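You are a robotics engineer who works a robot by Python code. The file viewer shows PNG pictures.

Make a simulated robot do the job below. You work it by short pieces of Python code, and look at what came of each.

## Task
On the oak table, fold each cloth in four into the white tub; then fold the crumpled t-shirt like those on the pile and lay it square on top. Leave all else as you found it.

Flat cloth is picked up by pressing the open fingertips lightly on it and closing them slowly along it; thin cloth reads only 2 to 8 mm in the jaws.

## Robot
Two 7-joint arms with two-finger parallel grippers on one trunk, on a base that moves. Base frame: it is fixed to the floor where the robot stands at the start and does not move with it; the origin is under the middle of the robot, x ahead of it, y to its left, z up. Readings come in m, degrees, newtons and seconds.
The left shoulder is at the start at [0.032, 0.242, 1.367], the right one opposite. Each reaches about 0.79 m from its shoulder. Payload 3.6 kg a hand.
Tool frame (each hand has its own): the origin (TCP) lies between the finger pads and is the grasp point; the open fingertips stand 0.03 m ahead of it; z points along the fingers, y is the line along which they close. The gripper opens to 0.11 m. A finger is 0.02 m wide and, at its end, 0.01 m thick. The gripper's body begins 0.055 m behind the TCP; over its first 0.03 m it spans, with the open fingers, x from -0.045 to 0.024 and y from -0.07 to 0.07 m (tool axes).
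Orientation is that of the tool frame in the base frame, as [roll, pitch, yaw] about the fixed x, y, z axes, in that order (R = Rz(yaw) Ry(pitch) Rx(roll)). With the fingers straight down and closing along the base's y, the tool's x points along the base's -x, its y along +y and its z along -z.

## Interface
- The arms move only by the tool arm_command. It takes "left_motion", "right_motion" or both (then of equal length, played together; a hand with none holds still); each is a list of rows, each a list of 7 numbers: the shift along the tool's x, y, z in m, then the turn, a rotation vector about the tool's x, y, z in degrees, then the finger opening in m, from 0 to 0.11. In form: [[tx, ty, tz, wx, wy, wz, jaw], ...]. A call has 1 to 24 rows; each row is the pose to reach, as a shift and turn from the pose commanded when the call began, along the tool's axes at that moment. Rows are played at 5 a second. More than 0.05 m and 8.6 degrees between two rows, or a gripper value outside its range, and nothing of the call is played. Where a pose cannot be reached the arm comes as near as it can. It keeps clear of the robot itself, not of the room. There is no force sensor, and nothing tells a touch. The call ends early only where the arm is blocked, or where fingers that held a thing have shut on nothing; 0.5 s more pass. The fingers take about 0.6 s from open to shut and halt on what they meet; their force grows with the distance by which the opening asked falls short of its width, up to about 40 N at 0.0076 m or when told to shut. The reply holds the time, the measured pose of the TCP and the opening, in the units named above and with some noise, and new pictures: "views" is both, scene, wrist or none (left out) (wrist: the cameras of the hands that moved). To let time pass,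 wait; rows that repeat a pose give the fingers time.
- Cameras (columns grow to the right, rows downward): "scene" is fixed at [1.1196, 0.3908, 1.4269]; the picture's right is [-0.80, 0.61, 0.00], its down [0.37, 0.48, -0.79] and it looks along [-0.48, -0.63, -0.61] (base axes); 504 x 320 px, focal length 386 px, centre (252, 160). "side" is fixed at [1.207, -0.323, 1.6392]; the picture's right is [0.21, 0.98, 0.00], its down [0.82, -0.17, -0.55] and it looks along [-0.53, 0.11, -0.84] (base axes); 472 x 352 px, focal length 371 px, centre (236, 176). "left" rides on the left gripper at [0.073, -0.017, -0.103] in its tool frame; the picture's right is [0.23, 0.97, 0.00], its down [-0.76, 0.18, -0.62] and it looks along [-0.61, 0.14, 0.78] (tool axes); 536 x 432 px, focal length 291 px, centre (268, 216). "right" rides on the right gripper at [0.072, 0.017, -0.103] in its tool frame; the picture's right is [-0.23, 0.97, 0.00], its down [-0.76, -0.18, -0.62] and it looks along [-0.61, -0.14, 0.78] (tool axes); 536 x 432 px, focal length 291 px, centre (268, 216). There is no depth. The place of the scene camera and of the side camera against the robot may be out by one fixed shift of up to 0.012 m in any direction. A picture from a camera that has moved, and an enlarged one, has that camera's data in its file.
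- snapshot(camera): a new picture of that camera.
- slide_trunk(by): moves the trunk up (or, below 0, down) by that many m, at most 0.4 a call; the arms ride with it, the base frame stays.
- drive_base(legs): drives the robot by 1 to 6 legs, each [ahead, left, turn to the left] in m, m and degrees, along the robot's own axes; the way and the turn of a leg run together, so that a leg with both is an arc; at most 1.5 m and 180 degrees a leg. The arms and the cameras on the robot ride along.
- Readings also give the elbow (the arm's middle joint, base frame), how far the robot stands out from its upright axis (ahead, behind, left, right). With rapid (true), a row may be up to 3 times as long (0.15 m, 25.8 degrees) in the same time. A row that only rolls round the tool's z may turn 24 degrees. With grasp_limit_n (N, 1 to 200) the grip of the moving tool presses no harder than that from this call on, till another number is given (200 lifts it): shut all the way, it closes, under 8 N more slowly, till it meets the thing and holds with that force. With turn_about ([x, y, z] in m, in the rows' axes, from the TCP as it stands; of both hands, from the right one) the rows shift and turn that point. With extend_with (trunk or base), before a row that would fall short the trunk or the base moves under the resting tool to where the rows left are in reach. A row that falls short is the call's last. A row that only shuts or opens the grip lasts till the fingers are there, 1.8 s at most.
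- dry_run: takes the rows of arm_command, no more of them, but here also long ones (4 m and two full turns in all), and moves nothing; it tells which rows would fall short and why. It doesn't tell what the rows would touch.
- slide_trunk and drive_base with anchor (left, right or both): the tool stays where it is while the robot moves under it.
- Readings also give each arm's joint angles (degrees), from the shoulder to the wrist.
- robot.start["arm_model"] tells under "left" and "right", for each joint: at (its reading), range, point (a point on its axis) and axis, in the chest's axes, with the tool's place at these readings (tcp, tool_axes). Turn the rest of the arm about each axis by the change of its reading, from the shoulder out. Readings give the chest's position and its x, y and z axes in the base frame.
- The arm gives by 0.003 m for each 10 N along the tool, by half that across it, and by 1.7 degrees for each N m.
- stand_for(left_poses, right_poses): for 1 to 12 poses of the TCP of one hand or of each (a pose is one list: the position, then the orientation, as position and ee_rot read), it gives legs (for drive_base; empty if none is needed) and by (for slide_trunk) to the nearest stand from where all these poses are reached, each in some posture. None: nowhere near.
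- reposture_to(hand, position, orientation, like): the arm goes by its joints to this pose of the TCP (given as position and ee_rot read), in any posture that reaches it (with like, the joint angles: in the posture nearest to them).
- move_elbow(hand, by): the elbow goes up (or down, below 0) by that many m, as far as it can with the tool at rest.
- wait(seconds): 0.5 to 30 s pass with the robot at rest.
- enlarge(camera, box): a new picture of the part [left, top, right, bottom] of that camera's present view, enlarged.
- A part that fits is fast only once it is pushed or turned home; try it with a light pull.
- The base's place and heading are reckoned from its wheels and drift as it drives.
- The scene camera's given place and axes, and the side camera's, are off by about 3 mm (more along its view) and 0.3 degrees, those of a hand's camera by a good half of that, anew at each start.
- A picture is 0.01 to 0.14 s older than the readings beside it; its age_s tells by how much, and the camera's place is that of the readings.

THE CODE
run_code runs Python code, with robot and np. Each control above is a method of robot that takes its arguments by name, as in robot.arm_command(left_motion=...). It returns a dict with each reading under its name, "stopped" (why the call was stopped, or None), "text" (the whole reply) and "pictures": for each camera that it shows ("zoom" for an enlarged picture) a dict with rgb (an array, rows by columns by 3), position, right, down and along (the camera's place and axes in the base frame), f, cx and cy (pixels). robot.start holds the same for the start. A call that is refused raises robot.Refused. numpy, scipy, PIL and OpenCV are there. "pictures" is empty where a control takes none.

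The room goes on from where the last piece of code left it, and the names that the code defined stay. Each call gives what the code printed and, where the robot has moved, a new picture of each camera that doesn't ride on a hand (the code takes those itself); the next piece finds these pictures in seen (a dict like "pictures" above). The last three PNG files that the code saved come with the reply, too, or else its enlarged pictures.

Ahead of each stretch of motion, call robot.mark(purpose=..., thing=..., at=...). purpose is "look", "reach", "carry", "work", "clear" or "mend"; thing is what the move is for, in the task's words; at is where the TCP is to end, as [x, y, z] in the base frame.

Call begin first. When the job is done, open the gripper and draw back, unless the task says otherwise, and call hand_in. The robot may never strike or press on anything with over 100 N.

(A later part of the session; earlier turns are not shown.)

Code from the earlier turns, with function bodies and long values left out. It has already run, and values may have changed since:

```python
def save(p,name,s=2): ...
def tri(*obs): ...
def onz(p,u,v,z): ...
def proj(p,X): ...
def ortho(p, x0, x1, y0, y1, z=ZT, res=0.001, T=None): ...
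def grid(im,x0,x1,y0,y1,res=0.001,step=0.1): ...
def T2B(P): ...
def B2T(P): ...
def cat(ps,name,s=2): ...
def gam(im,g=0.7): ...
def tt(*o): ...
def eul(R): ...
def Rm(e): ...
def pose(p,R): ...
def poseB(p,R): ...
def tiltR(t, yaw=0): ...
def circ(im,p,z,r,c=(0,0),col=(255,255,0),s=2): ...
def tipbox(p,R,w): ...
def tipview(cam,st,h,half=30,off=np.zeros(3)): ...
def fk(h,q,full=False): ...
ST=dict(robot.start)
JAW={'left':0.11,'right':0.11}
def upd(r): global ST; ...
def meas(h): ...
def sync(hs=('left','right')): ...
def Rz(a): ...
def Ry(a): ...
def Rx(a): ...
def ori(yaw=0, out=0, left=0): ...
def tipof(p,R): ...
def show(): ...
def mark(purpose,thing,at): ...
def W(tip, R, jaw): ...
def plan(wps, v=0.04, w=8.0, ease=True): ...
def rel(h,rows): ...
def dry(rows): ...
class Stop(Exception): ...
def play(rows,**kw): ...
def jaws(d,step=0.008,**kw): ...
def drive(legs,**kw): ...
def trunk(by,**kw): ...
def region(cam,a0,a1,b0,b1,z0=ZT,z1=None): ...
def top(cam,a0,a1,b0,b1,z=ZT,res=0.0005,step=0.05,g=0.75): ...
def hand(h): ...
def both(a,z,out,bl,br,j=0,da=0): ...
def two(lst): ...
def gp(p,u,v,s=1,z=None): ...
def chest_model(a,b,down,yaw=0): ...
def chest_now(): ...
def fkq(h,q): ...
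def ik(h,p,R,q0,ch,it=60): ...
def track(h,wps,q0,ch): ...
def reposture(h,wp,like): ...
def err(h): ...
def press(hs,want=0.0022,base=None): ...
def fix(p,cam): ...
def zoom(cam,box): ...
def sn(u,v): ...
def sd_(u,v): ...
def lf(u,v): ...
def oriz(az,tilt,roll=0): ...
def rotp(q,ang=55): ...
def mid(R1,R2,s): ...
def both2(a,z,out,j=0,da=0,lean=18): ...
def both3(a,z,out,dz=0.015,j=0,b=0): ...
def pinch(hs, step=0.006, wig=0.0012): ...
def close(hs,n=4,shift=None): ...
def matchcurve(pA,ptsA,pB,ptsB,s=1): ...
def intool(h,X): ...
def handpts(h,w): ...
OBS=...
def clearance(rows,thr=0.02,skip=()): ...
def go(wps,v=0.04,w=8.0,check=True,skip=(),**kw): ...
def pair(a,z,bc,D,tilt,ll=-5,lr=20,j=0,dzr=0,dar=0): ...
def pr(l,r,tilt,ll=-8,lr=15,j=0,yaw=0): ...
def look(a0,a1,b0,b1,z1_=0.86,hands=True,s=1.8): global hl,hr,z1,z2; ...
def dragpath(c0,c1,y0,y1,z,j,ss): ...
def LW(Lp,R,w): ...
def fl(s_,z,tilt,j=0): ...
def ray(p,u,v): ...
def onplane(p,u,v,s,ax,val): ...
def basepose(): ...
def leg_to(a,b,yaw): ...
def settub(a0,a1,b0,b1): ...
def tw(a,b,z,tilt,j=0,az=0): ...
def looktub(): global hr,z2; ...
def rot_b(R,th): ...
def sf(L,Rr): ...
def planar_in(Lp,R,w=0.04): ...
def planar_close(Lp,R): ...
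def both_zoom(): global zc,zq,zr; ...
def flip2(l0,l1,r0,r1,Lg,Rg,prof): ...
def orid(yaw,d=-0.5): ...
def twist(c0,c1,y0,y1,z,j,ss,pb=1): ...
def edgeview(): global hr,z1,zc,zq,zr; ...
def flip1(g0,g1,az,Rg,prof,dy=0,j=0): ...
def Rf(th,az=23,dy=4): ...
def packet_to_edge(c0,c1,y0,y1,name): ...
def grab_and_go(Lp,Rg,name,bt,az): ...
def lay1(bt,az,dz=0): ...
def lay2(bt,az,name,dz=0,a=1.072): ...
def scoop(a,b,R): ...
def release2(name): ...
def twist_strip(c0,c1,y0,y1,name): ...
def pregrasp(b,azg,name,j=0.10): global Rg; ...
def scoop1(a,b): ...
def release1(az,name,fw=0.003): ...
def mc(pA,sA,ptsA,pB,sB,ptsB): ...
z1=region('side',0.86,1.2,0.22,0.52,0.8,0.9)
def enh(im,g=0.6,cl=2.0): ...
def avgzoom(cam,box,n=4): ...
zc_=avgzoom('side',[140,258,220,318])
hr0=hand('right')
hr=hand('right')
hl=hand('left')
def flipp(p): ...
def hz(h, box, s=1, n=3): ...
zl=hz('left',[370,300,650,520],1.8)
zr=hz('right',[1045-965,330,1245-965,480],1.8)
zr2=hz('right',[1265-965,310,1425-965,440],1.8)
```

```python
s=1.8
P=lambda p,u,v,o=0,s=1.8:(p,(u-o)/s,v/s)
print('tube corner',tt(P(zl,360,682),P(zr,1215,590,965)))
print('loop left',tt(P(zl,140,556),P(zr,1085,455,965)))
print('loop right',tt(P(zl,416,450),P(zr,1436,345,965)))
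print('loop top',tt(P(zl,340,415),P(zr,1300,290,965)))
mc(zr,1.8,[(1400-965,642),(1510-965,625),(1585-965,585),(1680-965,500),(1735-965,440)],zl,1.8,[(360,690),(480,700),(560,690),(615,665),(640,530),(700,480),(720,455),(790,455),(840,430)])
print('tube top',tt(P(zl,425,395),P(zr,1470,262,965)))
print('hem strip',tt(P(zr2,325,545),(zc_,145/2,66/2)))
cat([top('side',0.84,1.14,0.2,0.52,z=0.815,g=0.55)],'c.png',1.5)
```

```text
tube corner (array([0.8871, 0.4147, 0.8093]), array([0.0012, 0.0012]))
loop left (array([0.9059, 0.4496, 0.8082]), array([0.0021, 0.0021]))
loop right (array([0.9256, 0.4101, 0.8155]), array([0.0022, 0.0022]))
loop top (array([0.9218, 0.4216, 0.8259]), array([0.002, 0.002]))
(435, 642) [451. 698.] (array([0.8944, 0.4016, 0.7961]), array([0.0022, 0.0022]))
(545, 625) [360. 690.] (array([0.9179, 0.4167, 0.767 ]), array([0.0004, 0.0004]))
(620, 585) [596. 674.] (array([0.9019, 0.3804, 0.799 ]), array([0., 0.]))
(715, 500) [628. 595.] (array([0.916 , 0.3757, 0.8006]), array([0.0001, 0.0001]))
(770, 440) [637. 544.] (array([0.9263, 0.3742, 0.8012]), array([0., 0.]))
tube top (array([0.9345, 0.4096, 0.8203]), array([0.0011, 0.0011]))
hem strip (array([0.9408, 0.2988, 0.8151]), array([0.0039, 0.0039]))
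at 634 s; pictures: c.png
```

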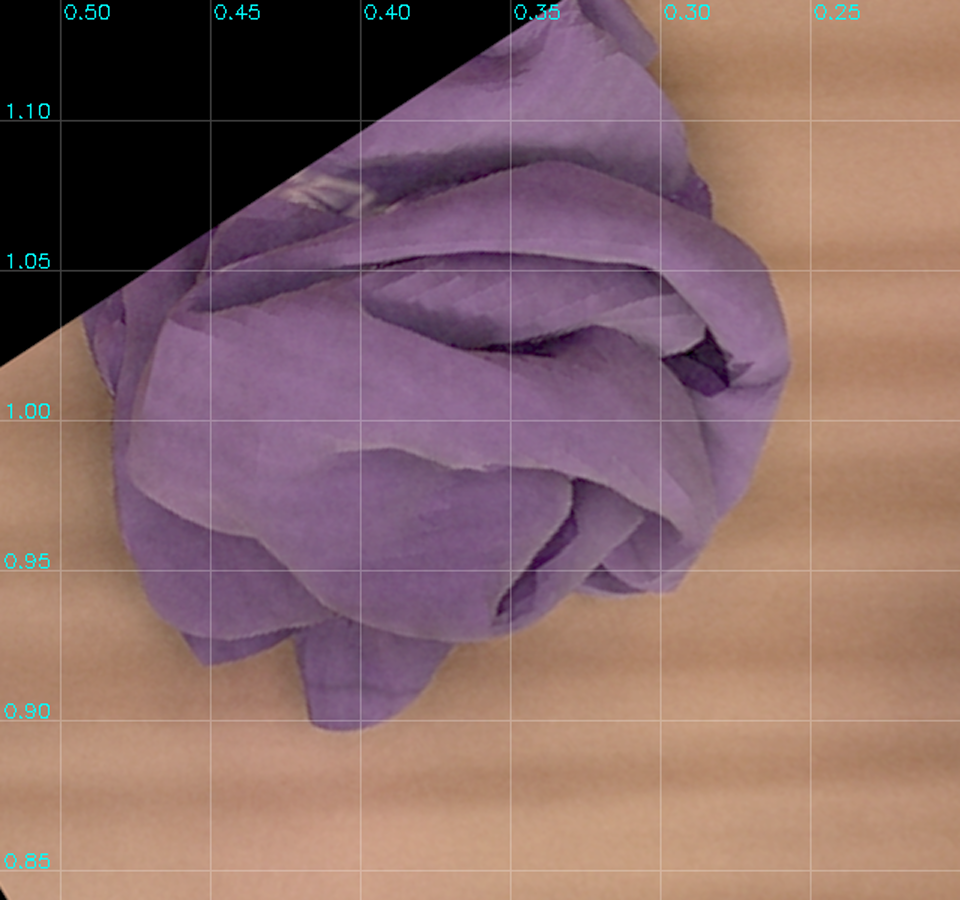

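```python
Rl=oriz(10,18,0)
mark('reach','crumpled t-shirt: sleeve end',(0.908,0.445,0.832))
go({'left':[W((0.893,0.442,0.85),Rl,0.046),W((0.909,0.445,0.822),Rl,0.046)]},v=[0.03,0.015])
zl=hz('left',[300,330,700,620],1.8);z2=region('scene',0.87,0.97,0.39,0.49,0.8,0.86)
cat([enh(zl['rgb'],0.7,1.5),enh(z2['rgb'],0.6,1.5)],'a.png',1.8)
```

```text
at 636 s; pictures: scene, side, a.png
```

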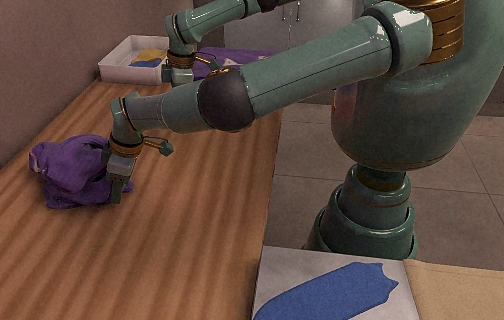

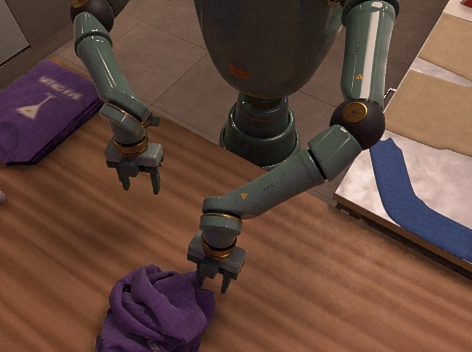

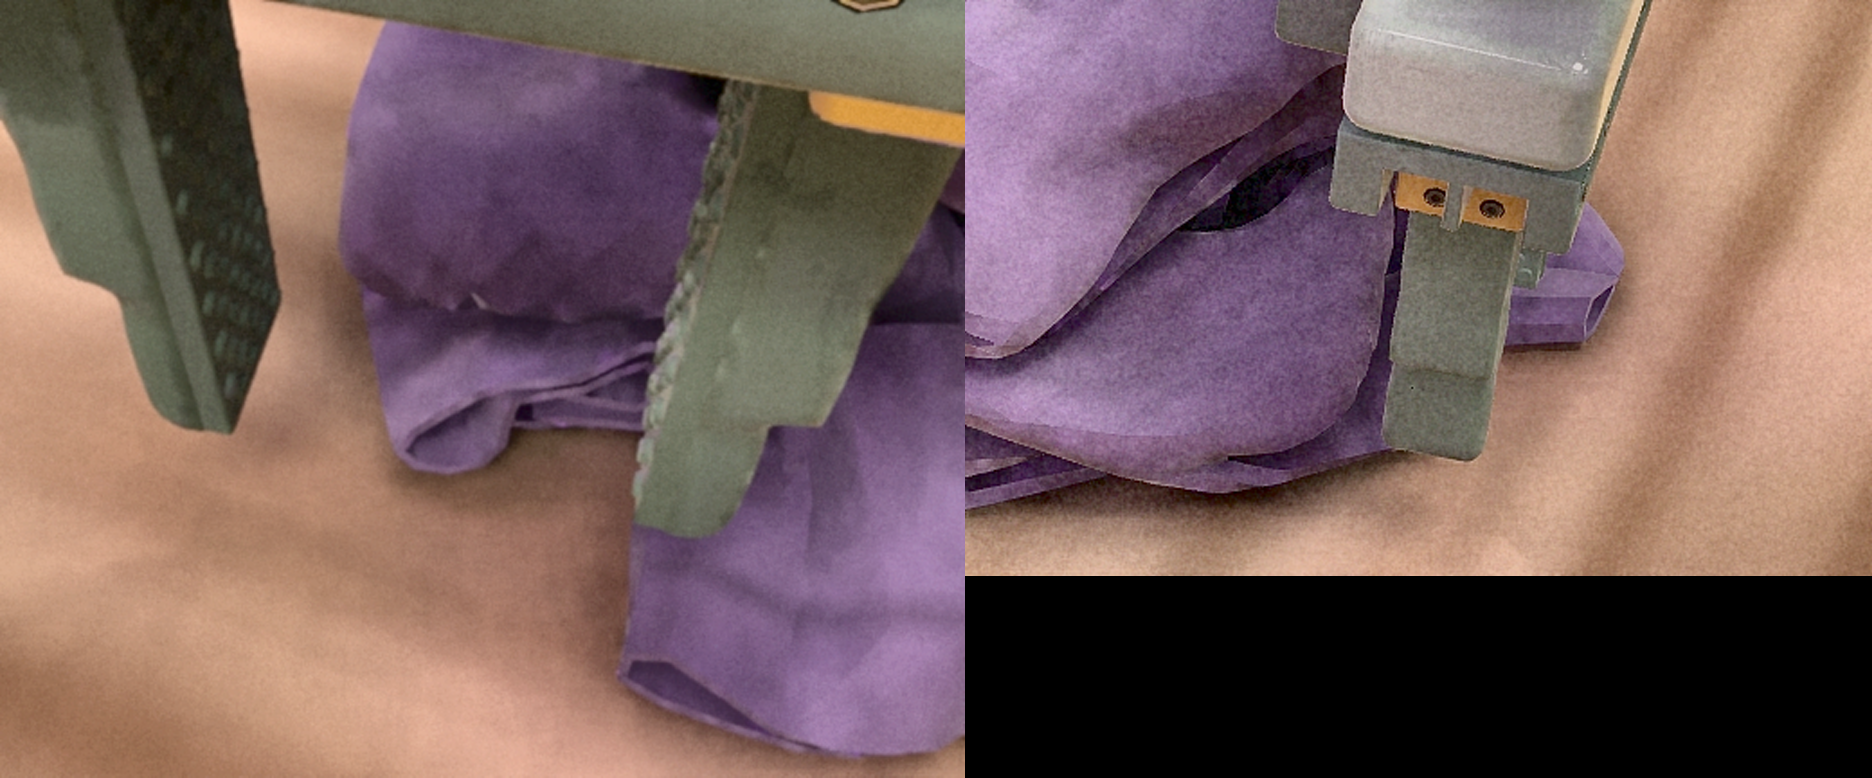

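```python
for nm,uv,z in [('lobe L',(397,447),0.808),('lobe R',(515,420),0.808),('lobe bottom',(450,472),0.801),('tube',(620,678),0.809),('side',(365,300),0.806)]:
    X=gp(zl,*uv,1.8,z);print(nm,X,intool('left',X))
go({'left':[W((0.919,0.447,0.8035),Rl,0.044)]},v=0.012);print(err('left'))
pinch(['left'],0.008)
zl=hz('left',[300,330,700,620],1.8);z2=region('scene',0.87,0.97,0.39,0.49,0.8,0.86)
cat([enh(zl['rgb'],0.7,1.5),enh(z2['rgb'],0.6,1.5)],'a.png',1.8)
```

```text
lobe L [0.9086 0.4493 0.808 ] [0.0033 0.0053 0.0129]
lobe R [0.9198 0.4374 0.808 ] [-0.0052 -0.0083  0.0156]
lobe bottom [0.914  0.4437 0.801 ] [ 0.0014 -0.0012  0.0208]
tube [0.8879 0.4143 0.809 ] [ 0.0282 -0.0254  0.0036]
side [0.9353 0.4663 0.806 ] [-0.0239  0.0174  0.0238]
[ 0.0001 -0.0007  0.0004]
pinch {'left': 0.0023} 639.2
at 639 s; pictures: scene, side, a.png
```

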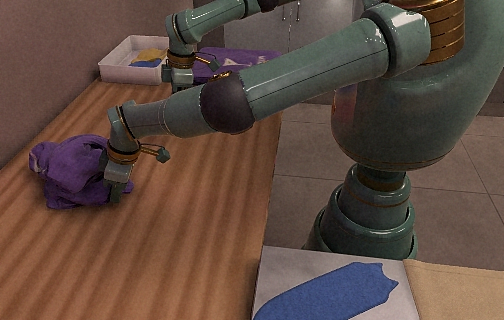

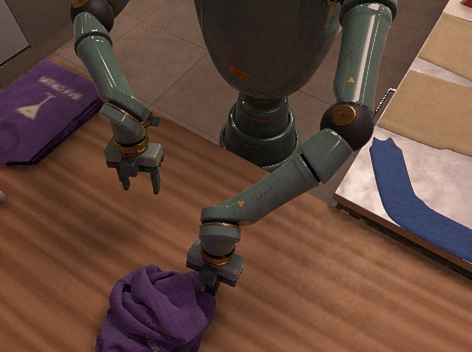

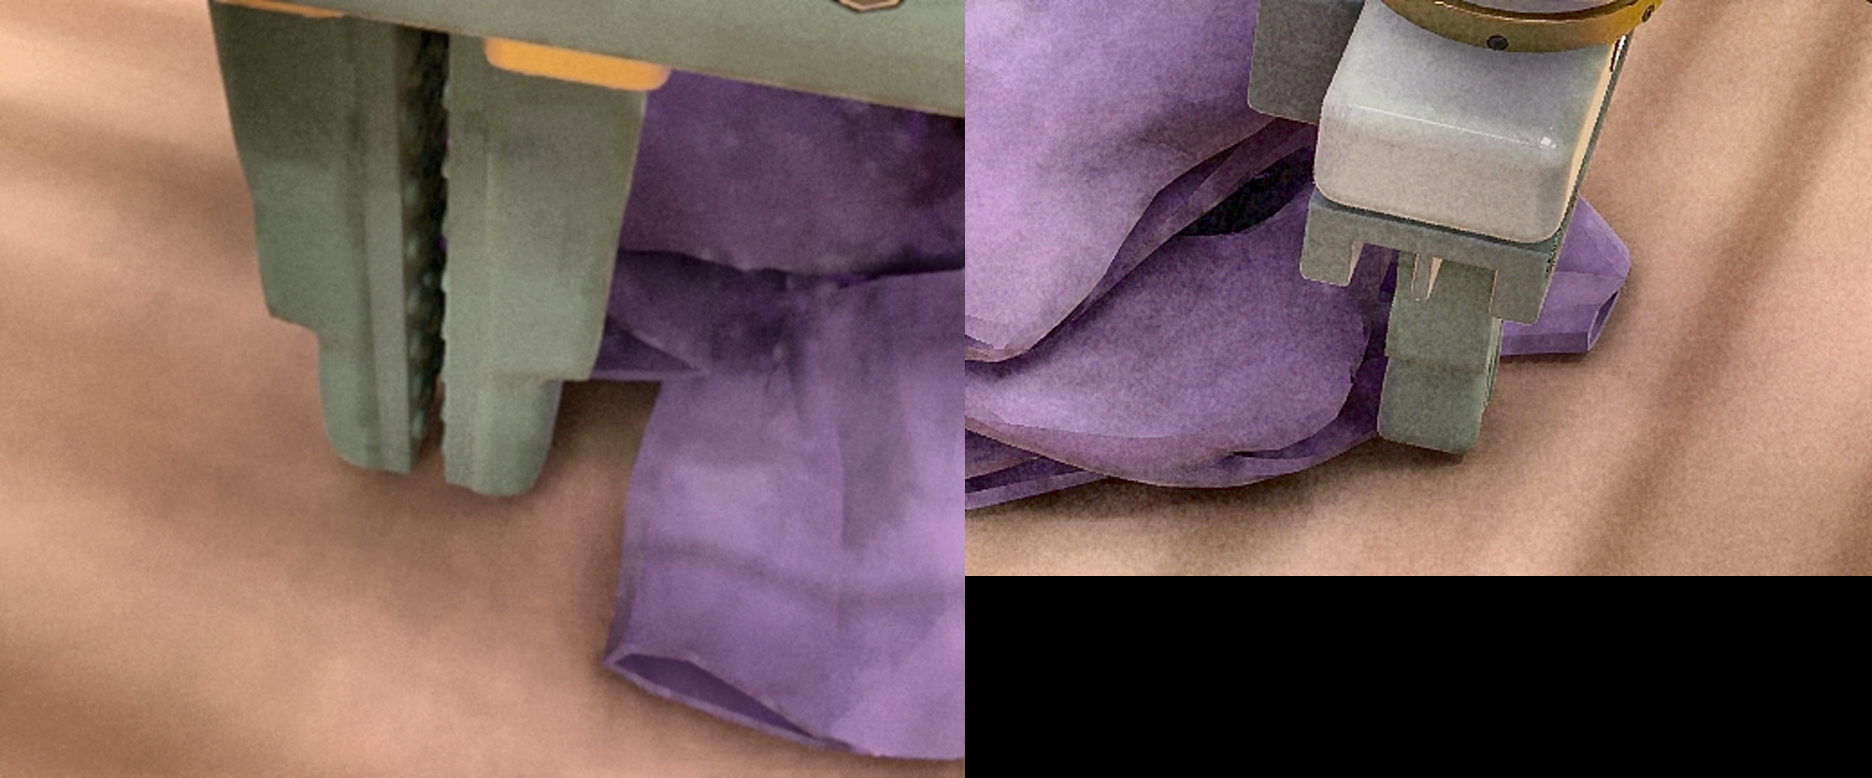

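```python
mark('work','t-shirt: draw the sleeve out',(0.69,0.40,0.86))
go({'left':[W((0.88,0.445,0.815),Rl,0),W((0.70,0.40,0.83),oriz(5,22,0),0)],'right':[W((0.82,0.19,0.905),oriz(25,10,0),0.06),W((0.74,0.15,0.92),oriz(35,12,0),0.06)]},v=[0.015,0.03])
print(ST['left_width'])
def lk(a0,a1,b0,b1,z1_=0.9,hands=True,s=2.0,cl=1.0):
    global z1,z2,hr,hl
    z1=region('side',a0,a1,b0,b1,0.8,z1_);z2=region('scene',a0,a1,b0,b1,0.8,z1_)
    cat([enh(z1['rgb'],0.55,cl),enh(z2['rgb'],0.6,cl)],'a.png',s)
    if hands:
        hr=flipp(hand('right'));hl=flipp(hand('left'))
        cat([gam(hl['rgb'],0.7),gam(hr['rgb'],0.6)],'b.png',1.8)
lk(0.68,1.05,0.2,0.52)
```

```text
0.0023
at 642 s; pictures: scene, side, a.png, b.png
```

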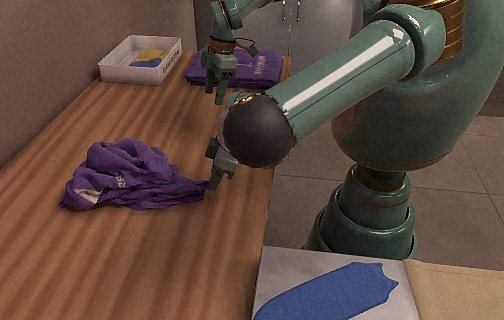

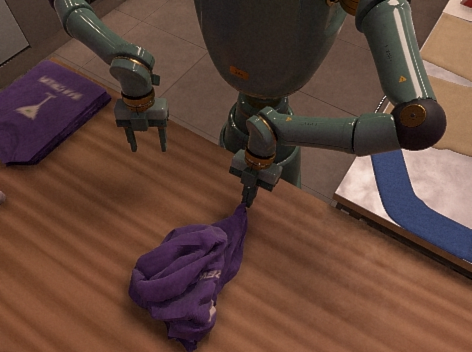

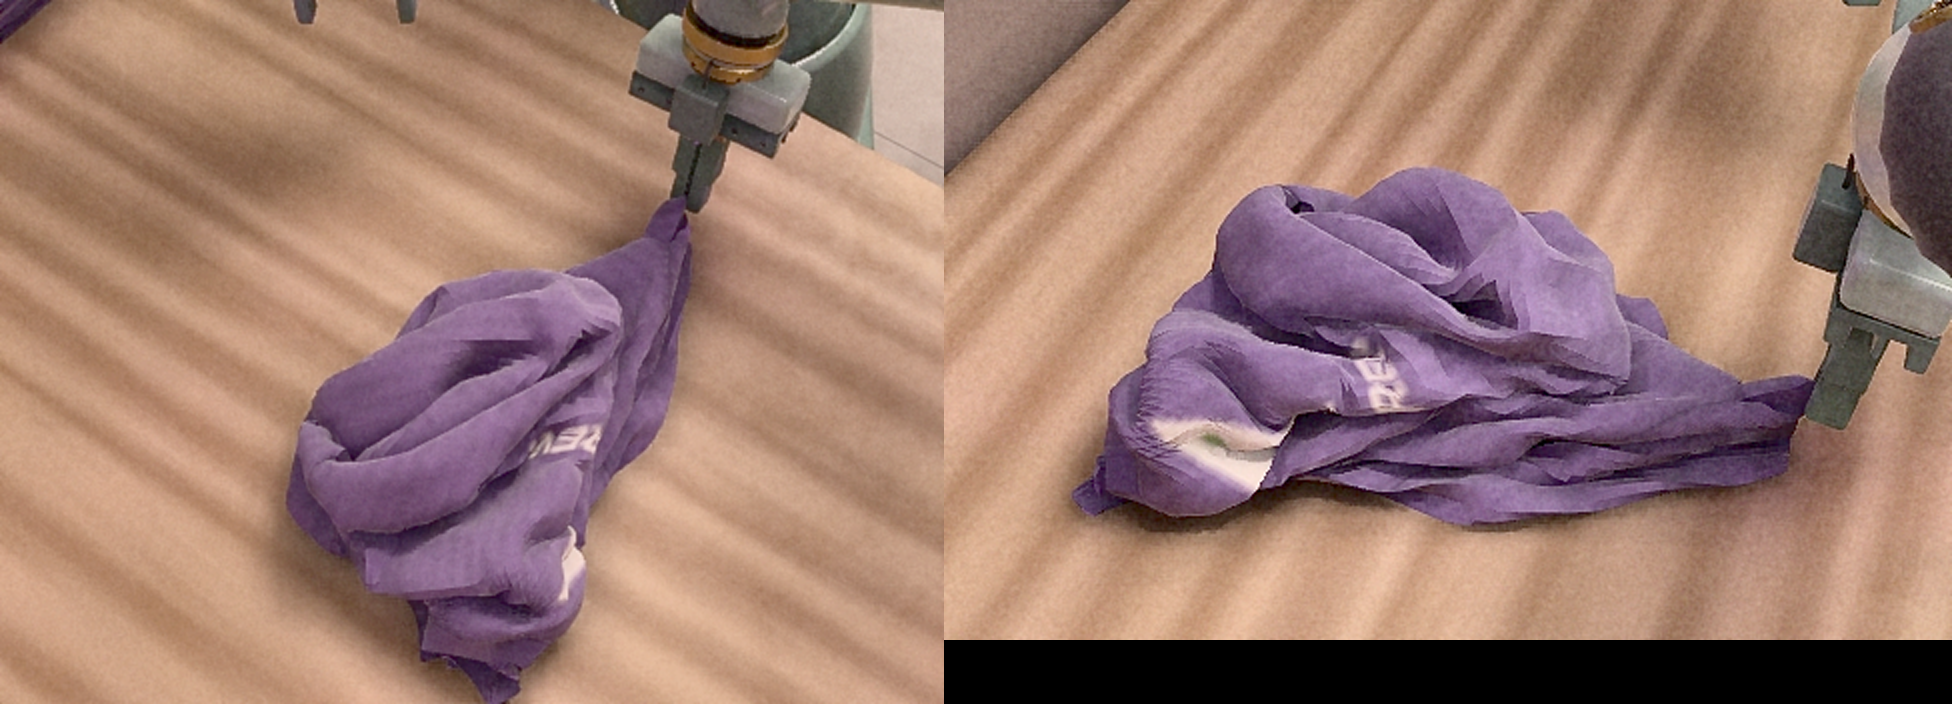

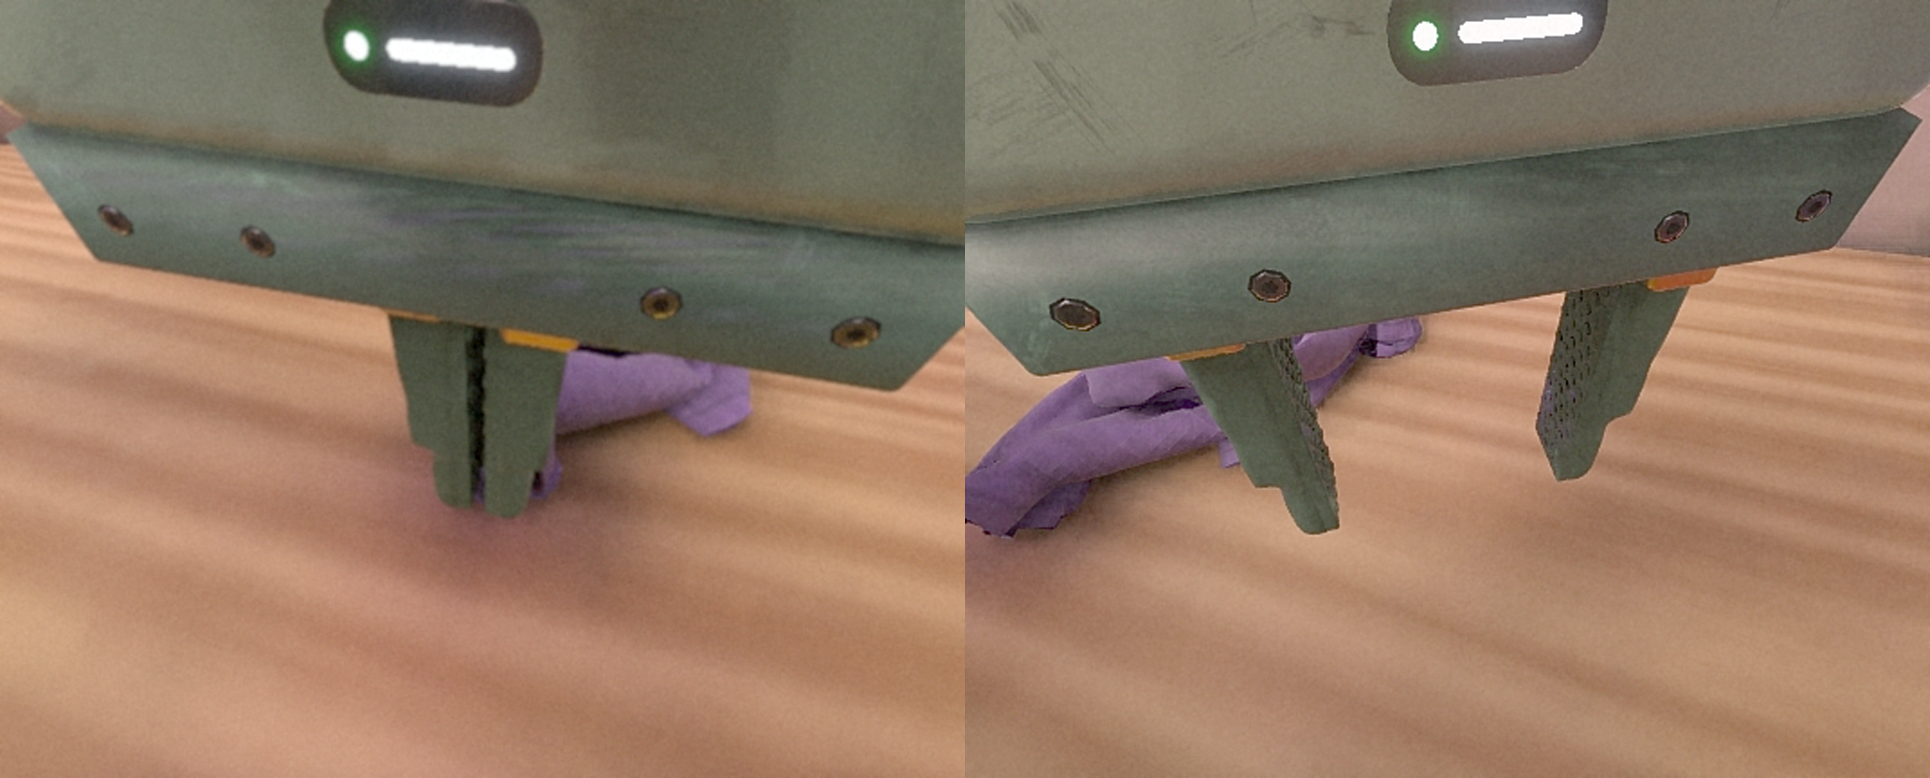

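```python
za=avgzoom('side',[150,295,228,352]);zb=avgzoom('scene',[50,165,134,218])
cat([enh(za['rgb']),enh(zb['rgb'])],'a.png',1.9)
zl=hz('left',[560,320,780,470],1.8);zr=hz('right',[0,340,300,560],1.8);zr2=hz('right',[320,290,480,420],1.8)
cat([enh(zl['rgb'],0.7,1.5),enh(zr['rgb'],0.6,1.5),enh(zr2['rgb'],0.6,1.5)],'b.png',1.25)
```

```text
at 642 s; pictures: a.png
```

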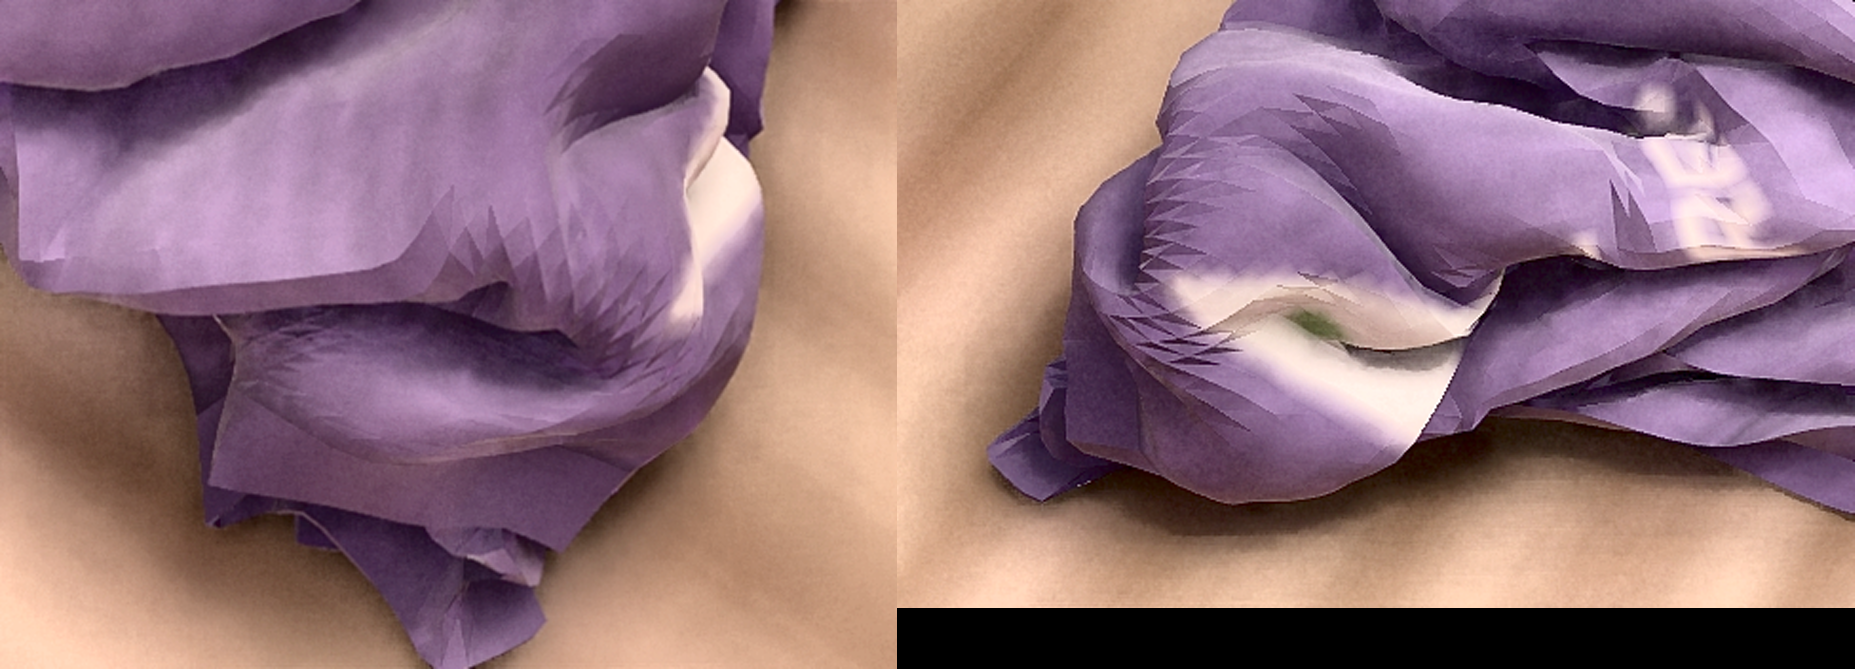

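View /workdir/runs/start0/b.png

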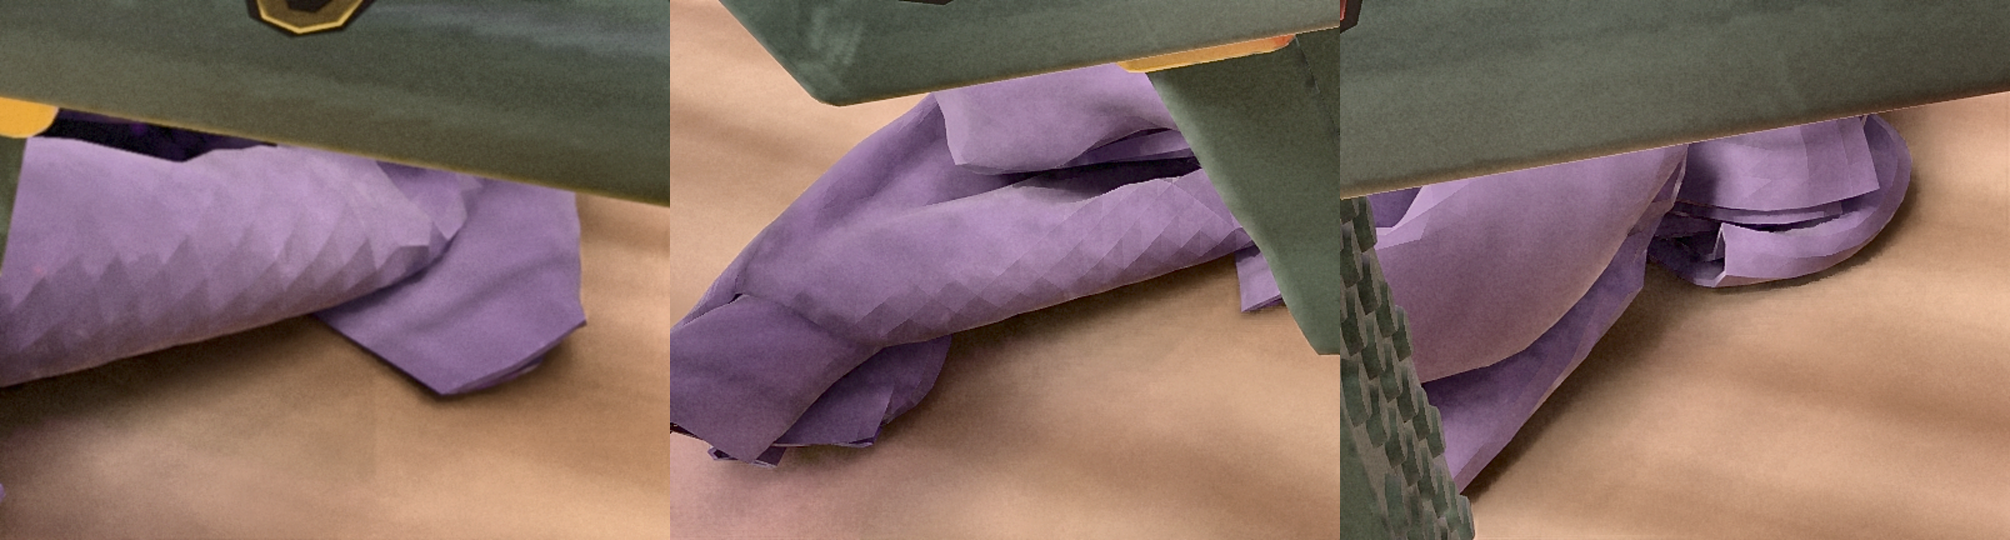

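```python
X,e=tt(P(zl,443,393,0,1.25),P(zr,1241,311,670,1.25));print(X,e)
for uv in [(585,323),(578,200),(318,317),(470,230)]: print(uv,gp(zl,*uv,1.25,X[2]+0.003))
cat([top('side',0.68,1.12,0.15,0.55,z=0.82,g=0.55)],'c.png',1.1)
```

```text
[0.7927 0.3245 0.8027] [0.0013 0.0013]
(585, 323) [0.82   0.3032 0.8057]
(578, 200) [0.8663 0.2983 0.8057]
(318, 317) [0.8037 0.3428 0.8057]
(470, 230) [0.8449 0.318  0.8057]
at 642 s; pictures: c.png
```

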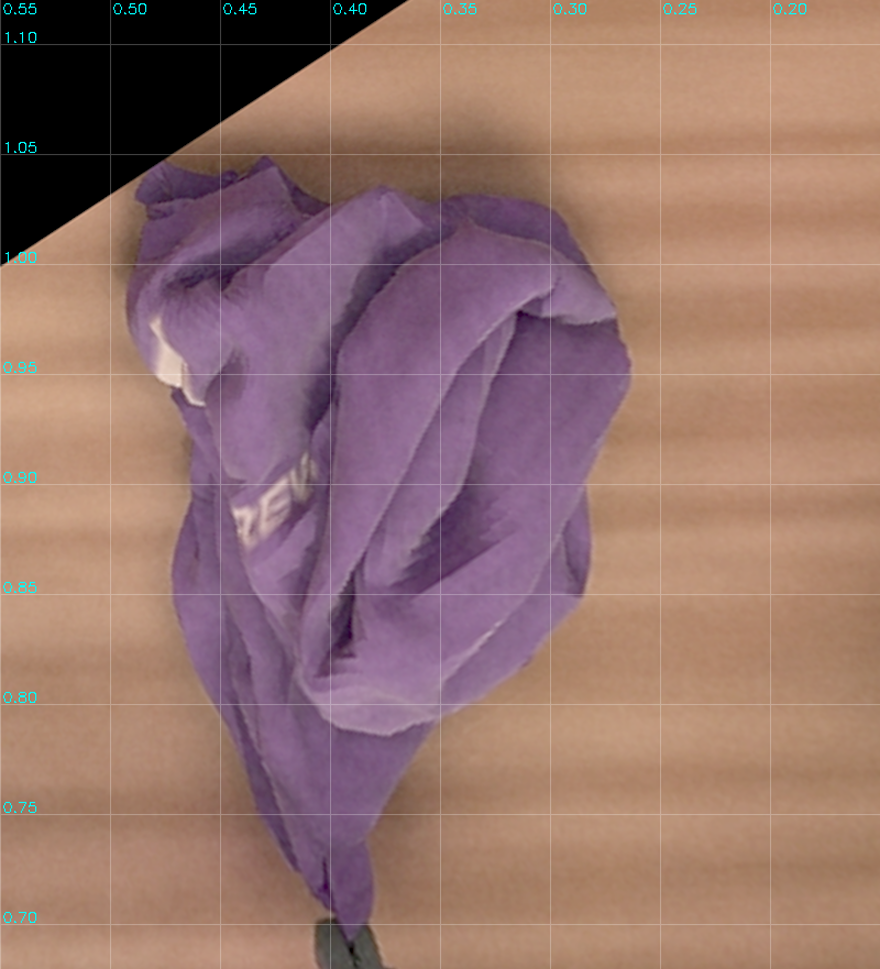

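```python
Rr=oriz(50,28,0)
mark('reach','t-shirt: other sleeve end',(0.806,0.312,0.83))
wl=[W((0.70,0.405,0.835),Rx(-18)@oriz(-15,22,0),0),W((0.70,0.41,0.84),Rx(-24)@oriz(-20,22,0),0)]
wr=[W((0.79,0.285,0.86),Rr,0.058),W((0.807,0.312,0.825),Rr,0.058)]
go({'left':wl,'right':wr},v=[0.03,0.015])
zr=hz('right',[300,330,700,620],1.8)
cat([enh(zr['rgb'],0.6,1.5)],'a.png',1.8)
```

```text
at 644 s; pictures: scene, side, a.png
```

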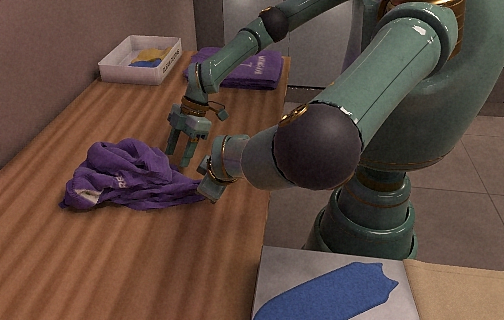

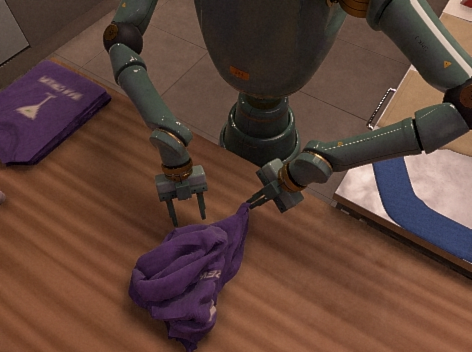

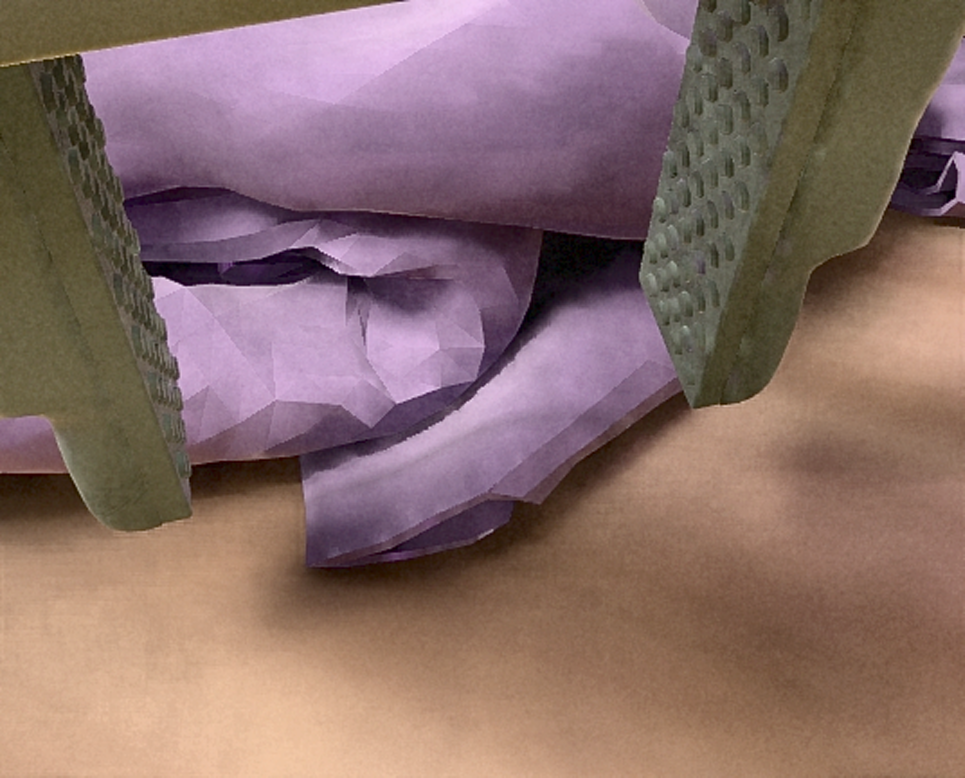

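```python
X,e=tt(P(zr,308,566),P(zl,443,393,0,1.25));print(X,e,intool('right',X))
X,e=tt(P(zr,540,502),P(zl,585,323,0,1.25));print(X,e,intool('right',X))
X,e=tt(P(zr,302,456),P(zl,318,317,0,1.25));print(X,e,intool('right',X))
for uv,z in [((450,545),0.801),((680,380),0.812),((400,440),0.812)]:
    X=gp(zr,*uv,1.8,z);print(uv,X,intool('right',X))
```

```text
[0.7934 0.3248 0.8031] [0.0005 0.0005] [0.009  0.0185 0.0199]
[0.8154 0.3041 0.8071] [0.0009 0.0009] [ 0.0086 -0.0116  0.0157]
[0.8099 0.3419 0.8023] [0. 0.] [-0.0116  0.0169  0.0318]
(450, 545) [0.8072 0.313  0.801 ] [0.0101 0.0004 0.0218]
(680, 380) [0.8403 0.2976 0.812 ] [-0.0034 -0.0349  0.0166]
(400, 440) [0.8103 0.3224 0.812 ] [-0.0031  0.004   0.0163]
at 644 s; pictures: none, as the robot has not moved
```

```python
go({'right':[W((0.8135,0.3205,0.8045),Rr,0.054)]},v=0.012);print(err('right'))
pinch(['right'],0.008)
zr=hz('right',[300,330,700,620],1.8)
cat([enh(zr['rgb'],0.6,1.5)],'a.png',1.8)
```

```text
[ 0.0002 -0.0007  0.0006]
pinch {'right': 0.002} 652.6
at 653 s; pictures: scene, side, a.png
```

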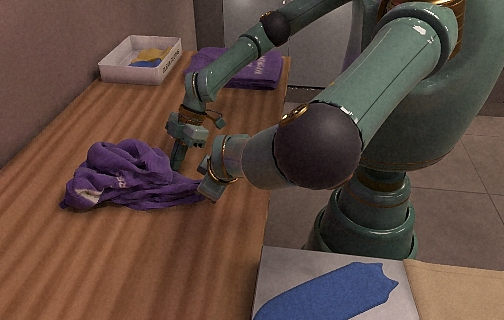

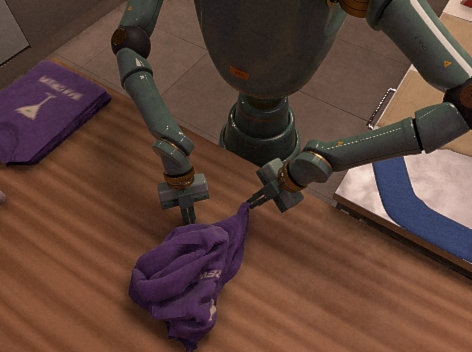

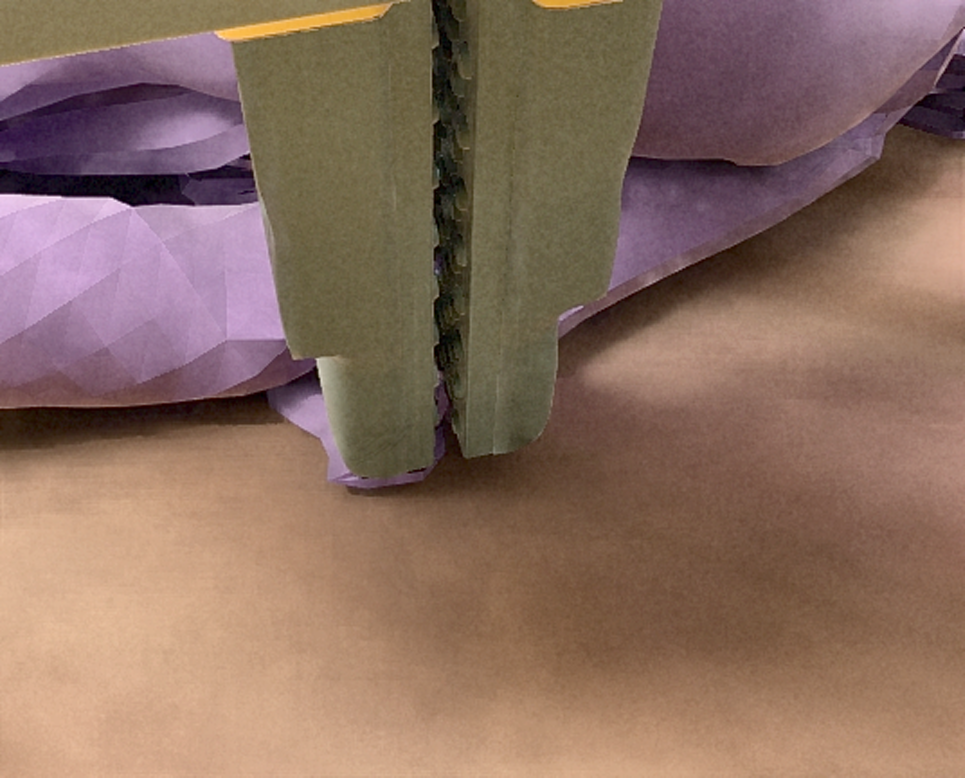

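```python
mark('work','t-shirt: lift and spread by the sleeves',(0.76,0.2,1.18))
wl=[W((0.70,0.42,0.86),Rx(-22)@oriz(-20,22,0),0),W((0.74,0.43,1.0),oriz(-35,35,0),0),W((0.78,0.43,1.15),oriz(-40,45,0),0)]
wr=[W((0.785,0.275,0.825),Rr,0),W((0.75,0.10,0.98),oriz(45,35,0),0),W((0.78,-0.01,1.15),oriz(40,45,0),0)]
go({'left':wl,'right':wr},v=[0.018,0.035,0.035]);show()
lk(0.65,1.05,-0.02,0.5,1.15)
```

```text
left tip [0.7798 0.4288 1.1504] err mm [-0.2 -1.3  0.5] z [ 0.54 -0.45 -0.71] w 0.002 q [ 128.   71. -113.  122.  108.  -55.   28.] elb [0.45 0.73 1.3 ]
right tip [ 0.7797 -0.0114  1.1499] err mm [-0.3 -1.5 -0.2] z [ 0.54  0.46 -0.7 ] w 0.002 q [ 85.  68. -63. 123. 104. -74.  36.] elb [ 0.48 -0.32  1.22]
base [0.2787 0.1988] -0.6000000000000014 chest [0.3178 0.2017 1.2389] pitch 6.0 trunk [-0.352, 0.411] t 656.7
at 658 s; pictures: scene, side, a.png, b.png
```

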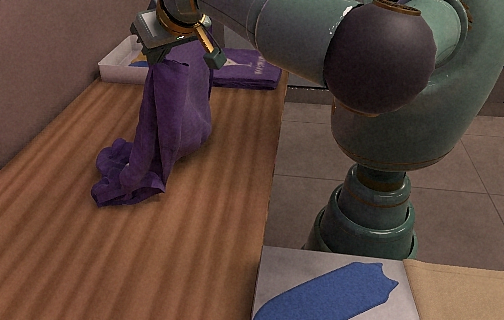

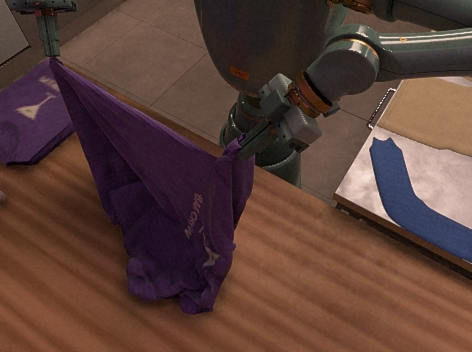

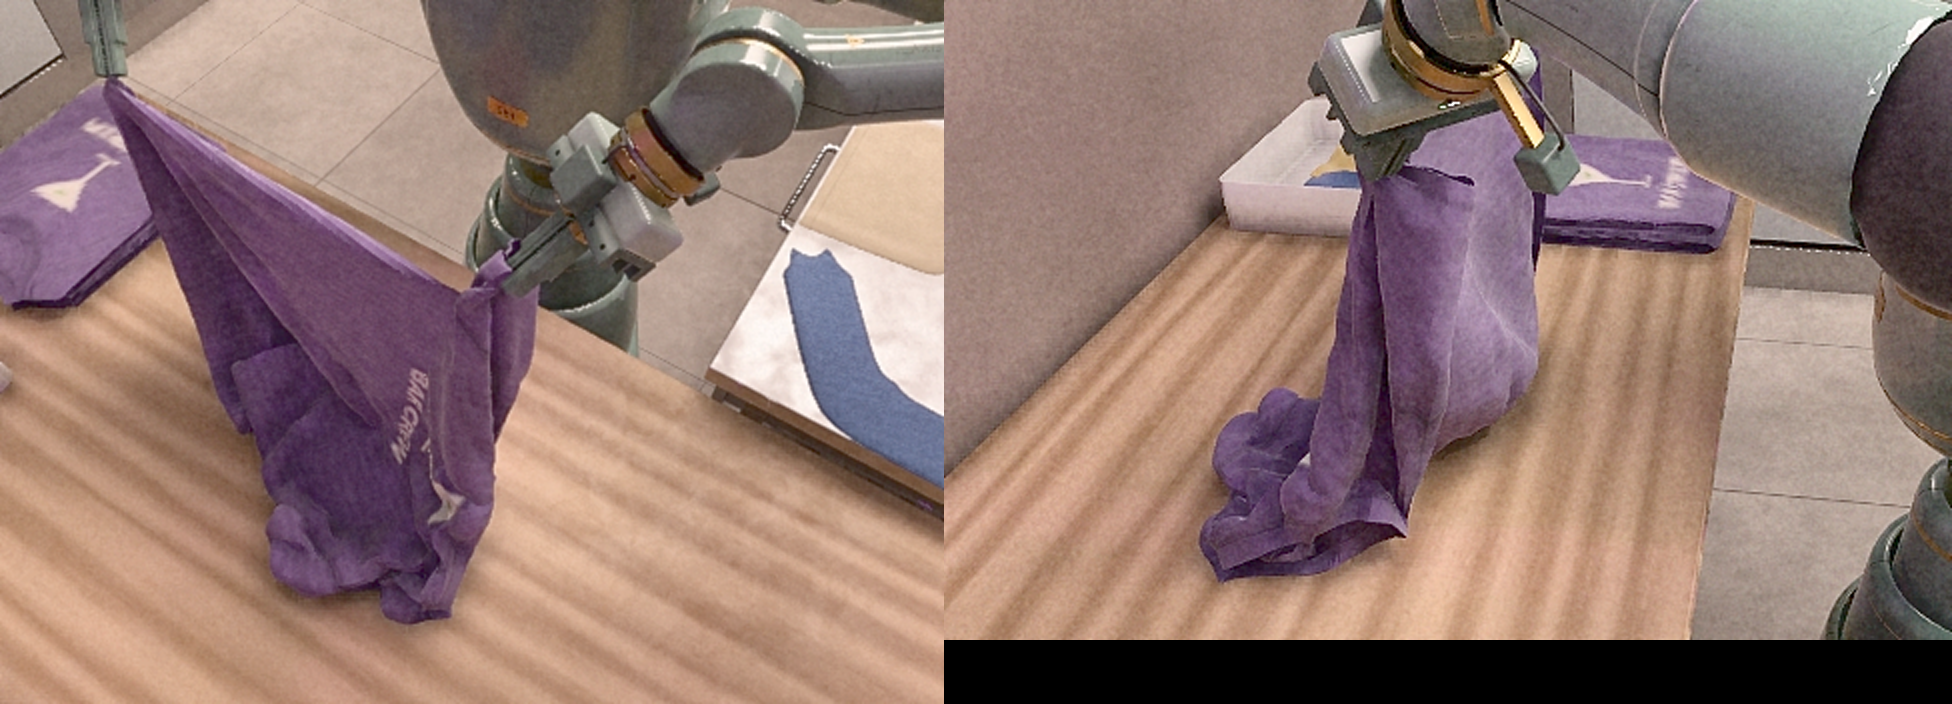

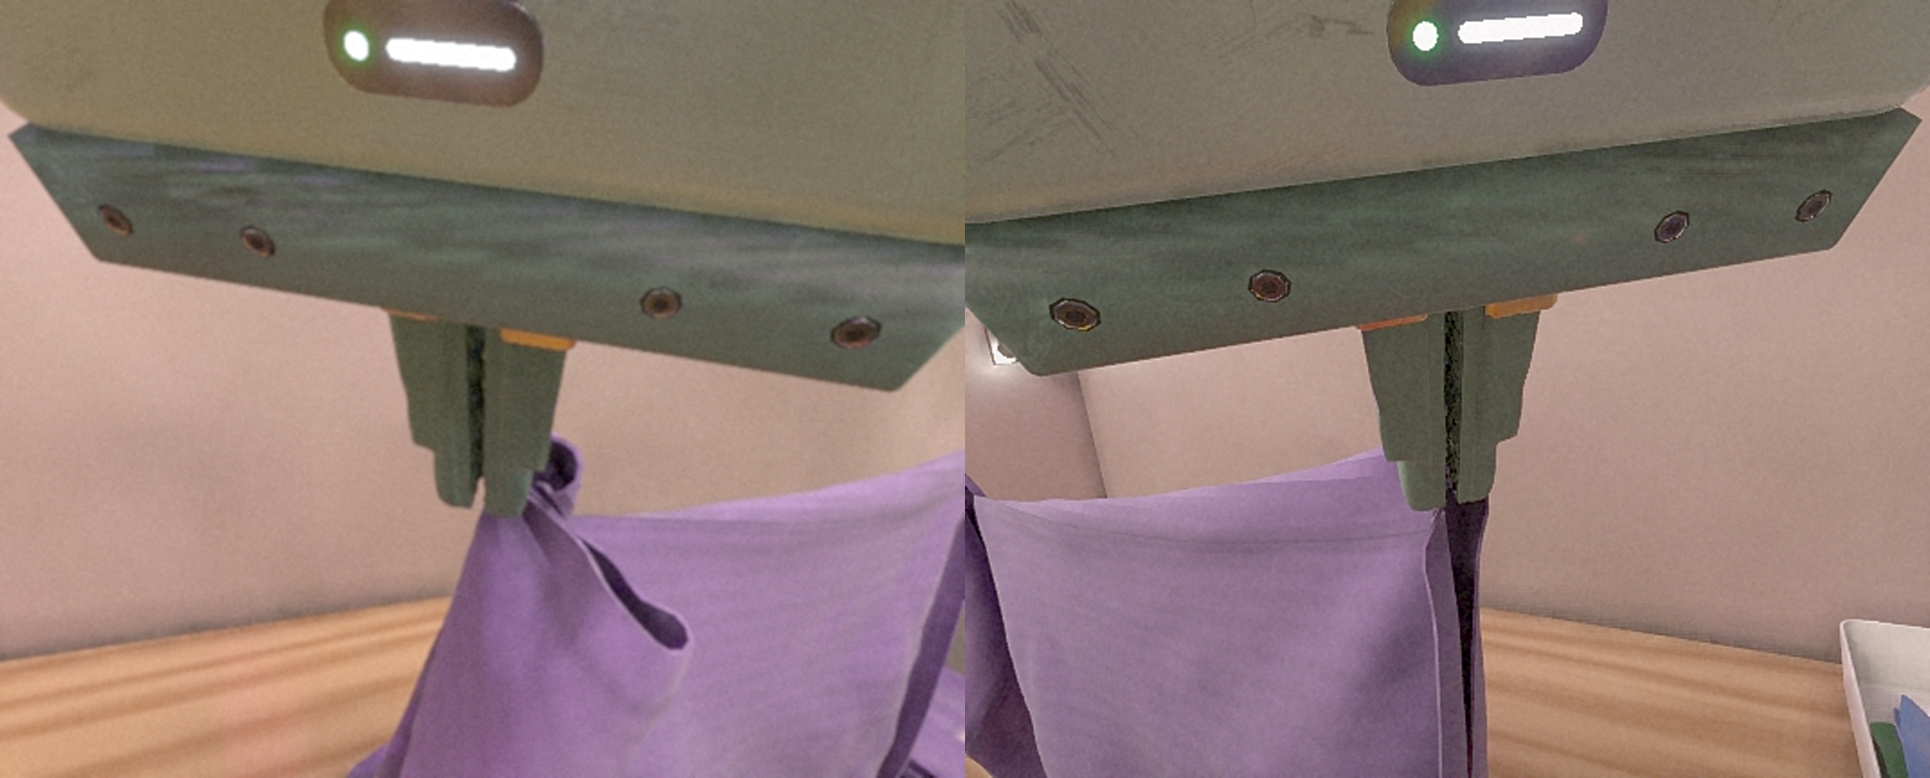

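```python
mark('work','t-shirt: let it hang free',(0.48,0.2,1.3))
go({'left':[W((0.77,0.43,1.28),oriz(-35,50,0),0)],'right':[W((0.77,-0.06,1.25),oriz(35,50,0),0)]},v=0.035);show()
r=drive([leg_to(-0.02,0.2,0)]);JAW['left']=JAW['right']=0.0;show()
z1=region('side',0.38,0.6,-0.1,0.55,0.55,1.3);z2=region('scene',0.38,0.6,-0.1,0.55,0.55,1.3)
cat([enh(z1['rgb'],0.55,1),enh(z2['rgb'],0.6,1)],'a.png',2.0)
```

```text
left tip [0.7693 0.4282 1.2814] err mm [-0.7 -1.8  1.4] z [ 0.63 -0.44 -0.64] w 0.002 q [ 142.   69. -106.  119.  121.  -68.   38.] elb [0.44 0.72 1.33]
right tip [ 0.77   -0.0601  1.2496] err mm [ 0.1 -0.4 -0.5] z [ 0.63  0.45 -0.64] w 0.002 q [ 94.  73. -56. 119. 118. -82.  37.] elb [ 0.45 -0.33  1.25]
base [0.2787 0.1988] -0.6000000000000014 chest [0.3179 0.2019 1.2388] pitch 6.0 trunk [-0.352, 0.411] t 659.1
left tip [0.4679 0.4371 1.281 ] err mm [0. 0. 0.] z [ 0.63 -0.43 -0.64] w 0.002 q [ 142.   69. -106.  119.  121.  -68.   38.] elb [0.14 0.73 1.33]
right tip [ 0.4754 -0.0513  1.2501] err mm [0. 0. 0.] z [ 0.62  0.46 -0.64] w 0.002 q [ 94.  73. -56. 119. 118. -82.  38.] elb [ 0.16 -0.33  1.25]
base [-0.0212  0.2042] 0.5 chest [0.0196 0.204  1.2389] pitch 6.1 trunk [-0.352, 0.411] t 661.7
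at 662 s; pictures: scene, side, a.png
```

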